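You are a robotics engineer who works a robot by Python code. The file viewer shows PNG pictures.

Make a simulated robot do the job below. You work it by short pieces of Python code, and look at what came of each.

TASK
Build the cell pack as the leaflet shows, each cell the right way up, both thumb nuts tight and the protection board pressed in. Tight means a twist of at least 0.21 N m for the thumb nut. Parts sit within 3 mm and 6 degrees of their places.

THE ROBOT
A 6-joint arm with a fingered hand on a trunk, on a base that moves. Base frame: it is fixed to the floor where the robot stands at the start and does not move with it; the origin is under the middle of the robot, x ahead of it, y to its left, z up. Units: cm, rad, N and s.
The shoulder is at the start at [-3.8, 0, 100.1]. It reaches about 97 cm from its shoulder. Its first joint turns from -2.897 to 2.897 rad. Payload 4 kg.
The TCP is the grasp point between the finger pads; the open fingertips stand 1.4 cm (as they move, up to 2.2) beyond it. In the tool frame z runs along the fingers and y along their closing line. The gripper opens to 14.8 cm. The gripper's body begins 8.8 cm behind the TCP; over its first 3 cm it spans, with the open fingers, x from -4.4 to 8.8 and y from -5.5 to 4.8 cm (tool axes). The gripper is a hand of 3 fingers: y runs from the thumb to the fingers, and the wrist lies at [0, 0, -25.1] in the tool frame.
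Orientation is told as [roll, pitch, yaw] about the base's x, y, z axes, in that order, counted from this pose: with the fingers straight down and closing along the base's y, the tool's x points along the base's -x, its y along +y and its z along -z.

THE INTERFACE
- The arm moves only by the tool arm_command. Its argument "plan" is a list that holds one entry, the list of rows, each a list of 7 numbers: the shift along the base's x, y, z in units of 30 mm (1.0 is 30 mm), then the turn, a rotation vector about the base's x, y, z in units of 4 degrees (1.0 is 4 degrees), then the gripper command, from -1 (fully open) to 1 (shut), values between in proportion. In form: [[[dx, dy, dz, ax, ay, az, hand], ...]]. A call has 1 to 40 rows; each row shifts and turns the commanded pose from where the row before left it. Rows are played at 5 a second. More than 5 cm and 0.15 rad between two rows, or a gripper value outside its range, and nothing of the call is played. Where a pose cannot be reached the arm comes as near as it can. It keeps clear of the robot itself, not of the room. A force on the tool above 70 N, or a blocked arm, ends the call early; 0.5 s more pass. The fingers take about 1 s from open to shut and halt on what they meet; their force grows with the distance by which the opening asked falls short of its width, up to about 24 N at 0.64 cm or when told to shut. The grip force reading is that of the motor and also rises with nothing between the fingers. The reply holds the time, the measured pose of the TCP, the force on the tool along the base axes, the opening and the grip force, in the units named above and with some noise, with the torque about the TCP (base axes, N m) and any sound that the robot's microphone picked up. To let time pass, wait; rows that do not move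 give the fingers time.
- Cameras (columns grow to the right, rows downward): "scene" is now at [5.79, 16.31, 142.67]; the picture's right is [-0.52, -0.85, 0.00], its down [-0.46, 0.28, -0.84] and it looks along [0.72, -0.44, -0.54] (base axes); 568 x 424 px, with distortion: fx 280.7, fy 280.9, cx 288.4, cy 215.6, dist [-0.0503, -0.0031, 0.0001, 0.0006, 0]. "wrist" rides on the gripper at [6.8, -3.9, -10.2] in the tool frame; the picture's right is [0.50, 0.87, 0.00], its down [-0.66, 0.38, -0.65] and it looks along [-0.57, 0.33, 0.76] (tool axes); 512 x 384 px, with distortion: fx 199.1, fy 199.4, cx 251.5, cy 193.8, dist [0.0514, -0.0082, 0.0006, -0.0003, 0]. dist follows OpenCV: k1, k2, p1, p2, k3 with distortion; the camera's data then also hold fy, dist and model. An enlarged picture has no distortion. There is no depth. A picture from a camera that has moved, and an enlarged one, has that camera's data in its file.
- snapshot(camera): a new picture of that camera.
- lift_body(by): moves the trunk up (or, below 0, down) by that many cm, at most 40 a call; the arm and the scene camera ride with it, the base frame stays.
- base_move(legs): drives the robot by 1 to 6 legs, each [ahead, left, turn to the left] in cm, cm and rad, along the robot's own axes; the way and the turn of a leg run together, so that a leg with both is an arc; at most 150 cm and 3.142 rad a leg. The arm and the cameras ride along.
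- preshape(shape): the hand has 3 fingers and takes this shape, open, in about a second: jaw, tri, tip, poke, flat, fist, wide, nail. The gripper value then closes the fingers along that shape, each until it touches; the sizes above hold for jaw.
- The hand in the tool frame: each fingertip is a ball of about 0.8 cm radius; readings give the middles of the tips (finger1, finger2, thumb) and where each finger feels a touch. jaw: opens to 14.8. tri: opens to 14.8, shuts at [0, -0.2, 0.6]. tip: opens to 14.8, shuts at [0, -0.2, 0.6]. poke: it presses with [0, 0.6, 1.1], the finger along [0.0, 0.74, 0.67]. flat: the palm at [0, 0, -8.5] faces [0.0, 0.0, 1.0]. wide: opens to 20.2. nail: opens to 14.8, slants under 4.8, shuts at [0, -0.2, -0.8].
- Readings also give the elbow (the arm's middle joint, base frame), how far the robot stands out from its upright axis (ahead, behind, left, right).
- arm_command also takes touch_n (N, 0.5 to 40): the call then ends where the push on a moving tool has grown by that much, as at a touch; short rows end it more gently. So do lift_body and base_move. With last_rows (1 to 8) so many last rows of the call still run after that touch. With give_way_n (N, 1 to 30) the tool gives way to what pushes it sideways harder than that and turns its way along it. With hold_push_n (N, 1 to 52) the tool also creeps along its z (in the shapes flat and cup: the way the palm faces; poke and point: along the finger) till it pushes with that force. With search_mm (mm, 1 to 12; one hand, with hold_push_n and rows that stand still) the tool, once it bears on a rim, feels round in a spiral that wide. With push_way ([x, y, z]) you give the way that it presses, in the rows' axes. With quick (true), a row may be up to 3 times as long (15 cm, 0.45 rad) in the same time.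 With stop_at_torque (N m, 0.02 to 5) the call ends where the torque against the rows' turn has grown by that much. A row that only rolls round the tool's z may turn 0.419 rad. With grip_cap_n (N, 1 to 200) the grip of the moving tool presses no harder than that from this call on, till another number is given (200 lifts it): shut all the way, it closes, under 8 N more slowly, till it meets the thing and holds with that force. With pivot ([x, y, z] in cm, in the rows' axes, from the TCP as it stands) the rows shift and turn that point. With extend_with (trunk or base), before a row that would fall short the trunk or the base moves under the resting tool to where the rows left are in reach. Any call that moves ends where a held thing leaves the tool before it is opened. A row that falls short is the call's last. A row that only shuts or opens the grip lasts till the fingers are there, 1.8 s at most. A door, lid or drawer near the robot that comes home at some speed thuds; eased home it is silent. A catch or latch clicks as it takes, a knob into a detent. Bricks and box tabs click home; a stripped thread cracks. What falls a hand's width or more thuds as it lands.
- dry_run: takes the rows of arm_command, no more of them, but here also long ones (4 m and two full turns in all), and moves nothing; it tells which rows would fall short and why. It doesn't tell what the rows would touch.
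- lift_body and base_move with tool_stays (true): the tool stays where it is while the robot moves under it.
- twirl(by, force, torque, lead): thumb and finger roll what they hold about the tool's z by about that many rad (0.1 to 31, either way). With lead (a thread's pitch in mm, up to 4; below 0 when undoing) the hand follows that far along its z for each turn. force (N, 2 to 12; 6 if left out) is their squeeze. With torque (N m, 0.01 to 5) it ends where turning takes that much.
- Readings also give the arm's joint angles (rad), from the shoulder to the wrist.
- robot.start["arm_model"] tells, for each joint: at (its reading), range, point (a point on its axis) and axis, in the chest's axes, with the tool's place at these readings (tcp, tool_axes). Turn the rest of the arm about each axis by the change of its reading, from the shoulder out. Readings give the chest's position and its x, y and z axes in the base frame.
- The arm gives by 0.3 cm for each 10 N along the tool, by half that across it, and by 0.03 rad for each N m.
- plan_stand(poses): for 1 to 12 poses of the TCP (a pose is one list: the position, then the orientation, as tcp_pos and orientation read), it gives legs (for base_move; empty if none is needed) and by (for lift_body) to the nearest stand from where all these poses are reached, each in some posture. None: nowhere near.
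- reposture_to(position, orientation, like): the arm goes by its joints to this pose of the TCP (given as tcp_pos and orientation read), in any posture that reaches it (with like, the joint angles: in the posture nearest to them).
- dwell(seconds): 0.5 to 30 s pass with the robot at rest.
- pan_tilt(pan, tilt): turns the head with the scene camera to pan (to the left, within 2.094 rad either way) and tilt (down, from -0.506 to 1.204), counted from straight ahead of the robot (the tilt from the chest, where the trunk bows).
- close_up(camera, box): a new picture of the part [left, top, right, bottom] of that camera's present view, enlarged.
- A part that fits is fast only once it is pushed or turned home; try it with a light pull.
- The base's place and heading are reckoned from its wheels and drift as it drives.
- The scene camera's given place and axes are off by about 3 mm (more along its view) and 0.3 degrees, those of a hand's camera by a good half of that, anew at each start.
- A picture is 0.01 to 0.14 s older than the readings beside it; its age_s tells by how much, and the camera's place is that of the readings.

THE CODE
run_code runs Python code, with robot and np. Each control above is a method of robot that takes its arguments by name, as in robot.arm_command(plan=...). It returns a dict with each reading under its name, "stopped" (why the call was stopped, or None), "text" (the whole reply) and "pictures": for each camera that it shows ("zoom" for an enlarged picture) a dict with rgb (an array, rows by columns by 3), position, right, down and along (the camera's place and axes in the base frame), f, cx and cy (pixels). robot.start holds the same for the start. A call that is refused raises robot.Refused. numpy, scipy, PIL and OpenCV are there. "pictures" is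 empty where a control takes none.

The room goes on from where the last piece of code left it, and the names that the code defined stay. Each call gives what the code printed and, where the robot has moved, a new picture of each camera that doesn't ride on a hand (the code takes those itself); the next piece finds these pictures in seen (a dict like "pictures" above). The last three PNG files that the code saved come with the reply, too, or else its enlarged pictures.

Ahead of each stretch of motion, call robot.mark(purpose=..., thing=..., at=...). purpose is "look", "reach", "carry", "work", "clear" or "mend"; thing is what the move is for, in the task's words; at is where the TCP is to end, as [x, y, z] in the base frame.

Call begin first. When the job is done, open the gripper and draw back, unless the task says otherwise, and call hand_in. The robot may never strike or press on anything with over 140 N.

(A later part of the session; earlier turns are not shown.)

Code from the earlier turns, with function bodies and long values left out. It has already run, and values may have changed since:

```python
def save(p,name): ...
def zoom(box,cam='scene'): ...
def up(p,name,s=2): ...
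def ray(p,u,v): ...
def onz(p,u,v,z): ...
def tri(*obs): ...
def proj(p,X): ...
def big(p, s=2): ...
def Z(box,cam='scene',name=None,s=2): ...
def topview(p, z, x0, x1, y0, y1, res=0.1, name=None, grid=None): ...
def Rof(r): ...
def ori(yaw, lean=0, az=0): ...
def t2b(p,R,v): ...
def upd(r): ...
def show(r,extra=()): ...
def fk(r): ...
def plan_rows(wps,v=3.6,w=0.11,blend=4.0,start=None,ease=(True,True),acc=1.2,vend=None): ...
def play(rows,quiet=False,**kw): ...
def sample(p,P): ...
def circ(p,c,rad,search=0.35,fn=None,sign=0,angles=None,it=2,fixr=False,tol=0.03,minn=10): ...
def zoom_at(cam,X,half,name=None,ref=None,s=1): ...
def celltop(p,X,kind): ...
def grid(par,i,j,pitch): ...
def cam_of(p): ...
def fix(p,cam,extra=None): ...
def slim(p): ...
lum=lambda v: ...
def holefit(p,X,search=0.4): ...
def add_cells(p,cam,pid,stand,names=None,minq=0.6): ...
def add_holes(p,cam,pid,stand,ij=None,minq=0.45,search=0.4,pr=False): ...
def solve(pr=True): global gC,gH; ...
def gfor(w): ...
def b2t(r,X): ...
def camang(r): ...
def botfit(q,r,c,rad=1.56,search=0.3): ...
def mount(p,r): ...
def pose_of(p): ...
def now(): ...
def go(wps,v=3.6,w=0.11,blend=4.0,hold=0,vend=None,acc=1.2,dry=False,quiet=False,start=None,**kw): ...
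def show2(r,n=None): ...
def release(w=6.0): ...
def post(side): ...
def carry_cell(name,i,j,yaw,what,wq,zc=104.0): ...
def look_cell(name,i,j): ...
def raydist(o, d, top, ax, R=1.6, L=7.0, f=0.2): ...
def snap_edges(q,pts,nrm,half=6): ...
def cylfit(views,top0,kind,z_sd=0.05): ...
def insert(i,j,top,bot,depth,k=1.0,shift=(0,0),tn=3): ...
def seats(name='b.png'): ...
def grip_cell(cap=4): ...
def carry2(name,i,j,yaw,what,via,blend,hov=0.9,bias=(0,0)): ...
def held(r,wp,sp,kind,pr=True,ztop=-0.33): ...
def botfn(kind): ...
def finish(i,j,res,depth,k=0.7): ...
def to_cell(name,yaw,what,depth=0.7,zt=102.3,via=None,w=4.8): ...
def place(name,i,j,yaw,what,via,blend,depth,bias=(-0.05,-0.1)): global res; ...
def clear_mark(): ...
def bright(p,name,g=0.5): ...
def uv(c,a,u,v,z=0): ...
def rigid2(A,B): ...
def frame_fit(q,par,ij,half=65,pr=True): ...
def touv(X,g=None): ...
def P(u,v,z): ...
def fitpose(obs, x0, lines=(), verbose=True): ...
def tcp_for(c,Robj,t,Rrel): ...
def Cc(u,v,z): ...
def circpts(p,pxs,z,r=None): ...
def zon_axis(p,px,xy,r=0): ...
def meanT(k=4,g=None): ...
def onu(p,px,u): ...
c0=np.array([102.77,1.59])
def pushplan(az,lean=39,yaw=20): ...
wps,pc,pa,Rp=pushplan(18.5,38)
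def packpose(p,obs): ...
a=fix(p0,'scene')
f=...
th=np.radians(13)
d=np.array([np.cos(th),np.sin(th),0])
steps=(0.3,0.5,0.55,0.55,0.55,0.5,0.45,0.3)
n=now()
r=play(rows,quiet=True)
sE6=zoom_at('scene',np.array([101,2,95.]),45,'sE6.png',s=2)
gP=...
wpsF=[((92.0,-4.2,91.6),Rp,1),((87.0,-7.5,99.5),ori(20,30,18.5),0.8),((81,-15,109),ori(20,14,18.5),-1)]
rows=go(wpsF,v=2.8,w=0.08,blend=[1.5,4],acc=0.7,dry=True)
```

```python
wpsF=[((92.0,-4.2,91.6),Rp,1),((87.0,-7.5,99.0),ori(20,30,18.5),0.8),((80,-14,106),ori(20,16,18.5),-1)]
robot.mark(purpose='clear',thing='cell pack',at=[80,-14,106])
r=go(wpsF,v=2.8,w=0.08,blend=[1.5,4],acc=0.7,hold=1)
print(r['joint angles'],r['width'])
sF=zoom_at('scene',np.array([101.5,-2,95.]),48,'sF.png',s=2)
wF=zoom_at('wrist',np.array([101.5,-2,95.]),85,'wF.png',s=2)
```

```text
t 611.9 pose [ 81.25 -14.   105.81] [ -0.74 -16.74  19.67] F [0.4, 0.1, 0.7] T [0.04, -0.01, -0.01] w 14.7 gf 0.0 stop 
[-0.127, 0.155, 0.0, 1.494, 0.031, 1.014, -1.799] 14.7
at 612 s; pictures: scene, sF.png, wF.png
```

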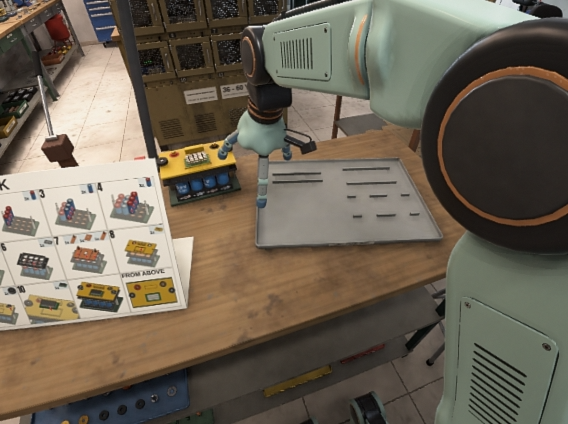

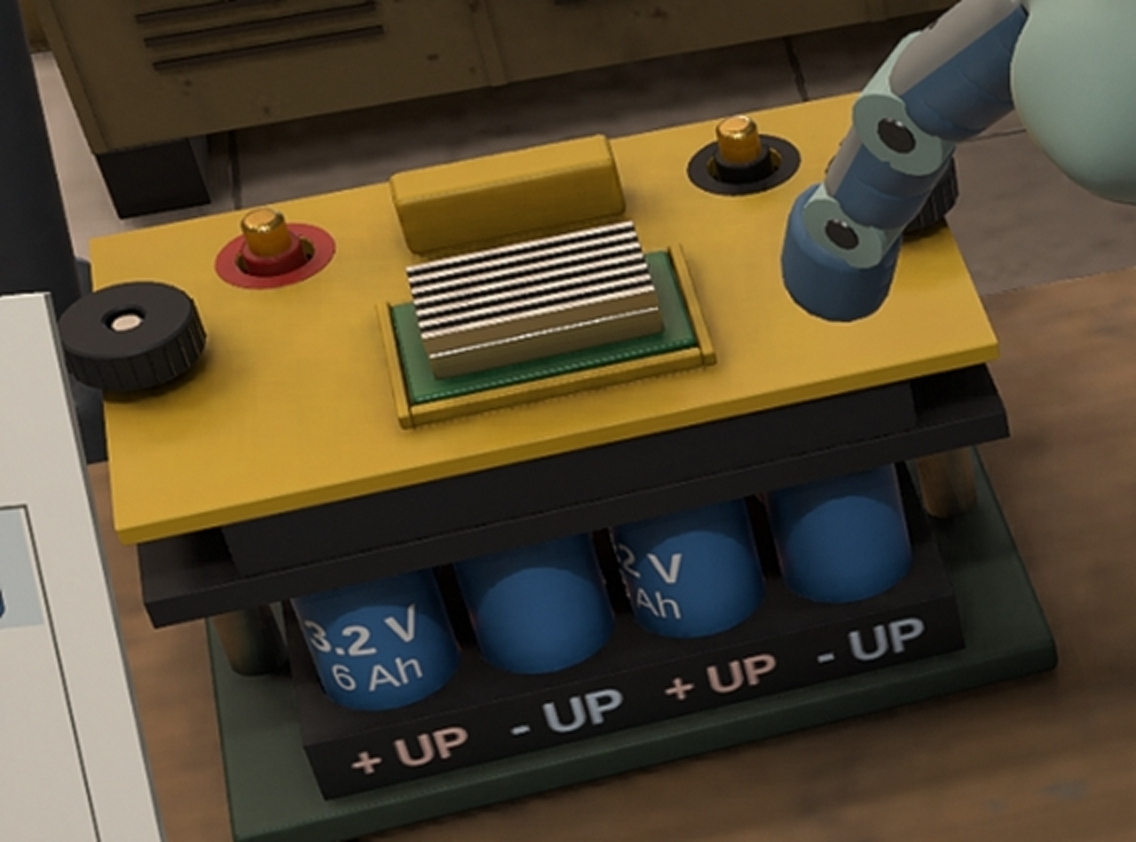

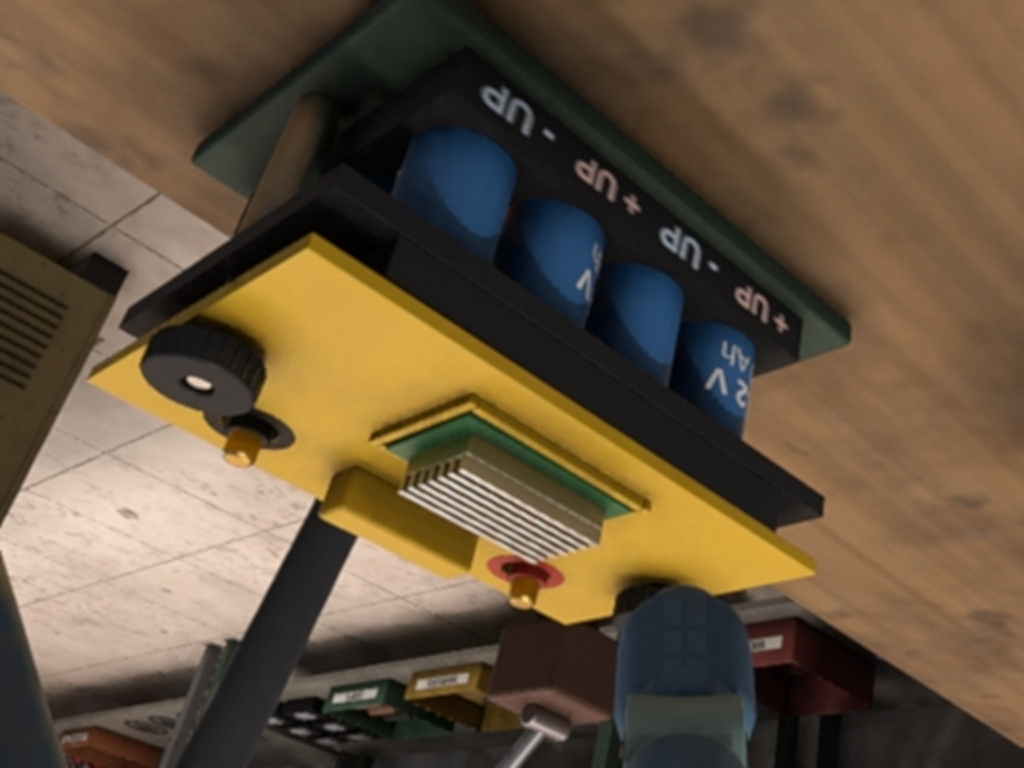

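```python
gP=packpose(fix(sF,'scene'),[((0,8.8),(125,322),99.2),((-6.03,9.76),(116,531),97.87),((6.08,9.76),(90,240),97.87),((-6.03,-9.76),(997,343),97.87),((-4.5,3.55),(400,418),98.15),((3.65,-2.53),(606,135),99.42)])
print(np.linalg.norm(c0-gP[:2]))
Z([70,255,190,330],'scene','leafA.png',2)
Z([0,270,90,335],'scene','leafB.png',2)
```

```text
pack [102.5   -1.83] 0.8855451910583745 rms 0.046352906483518155 to original [0.27 3.42]
3.4292495659120052
at 612 s; pictures: leafA.png, leafB.png
```

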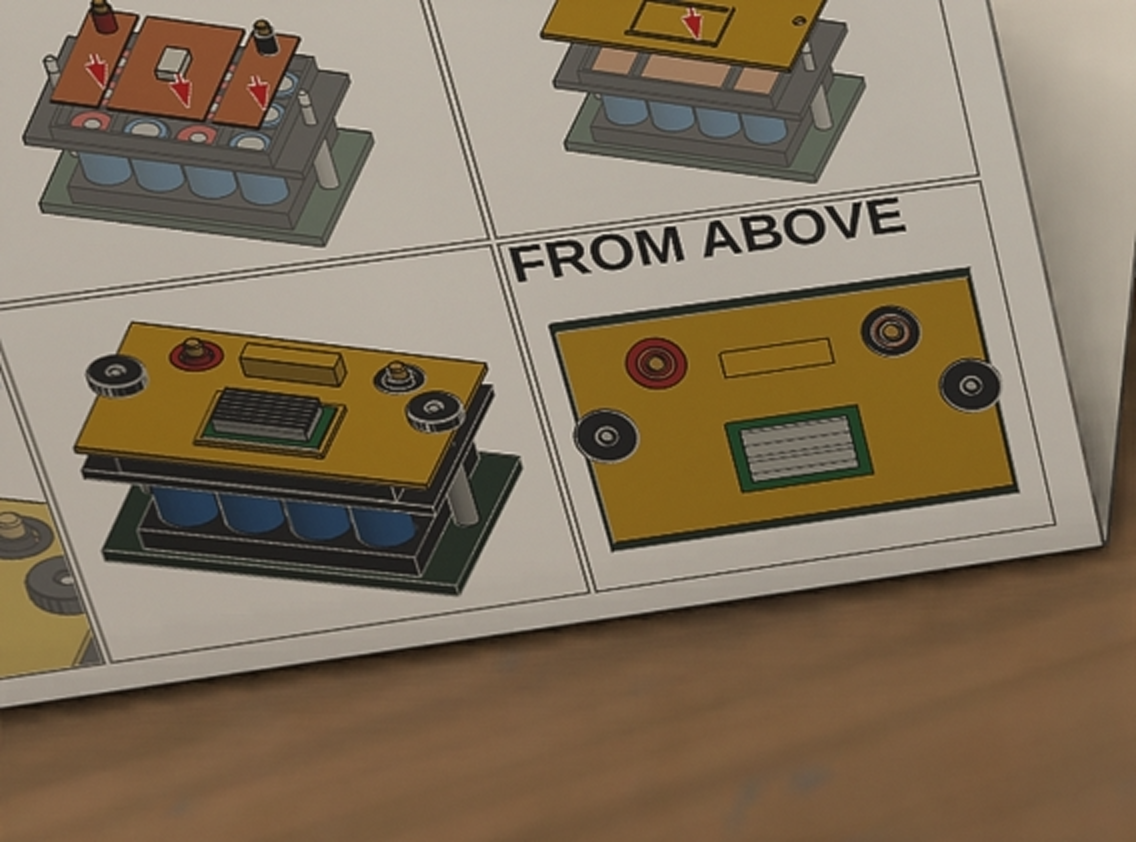

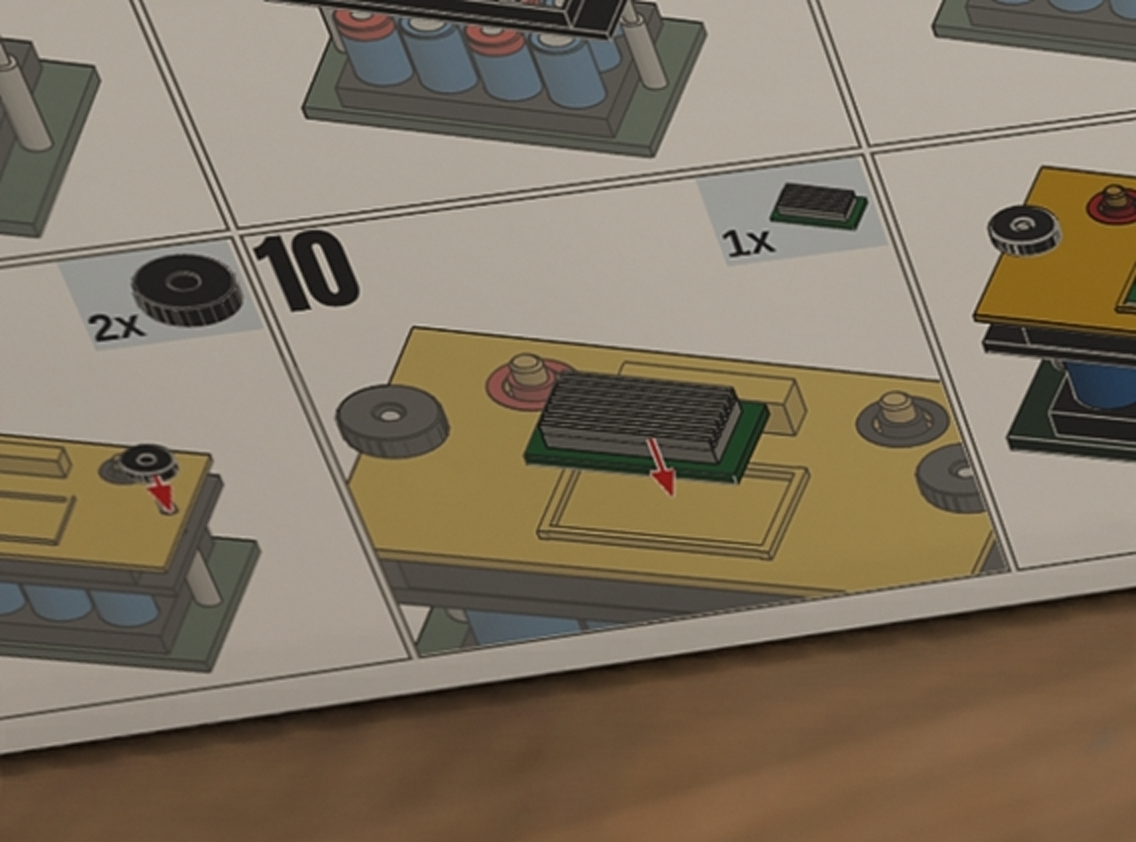

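Request:
hand_in()

```text
Handed in.
```

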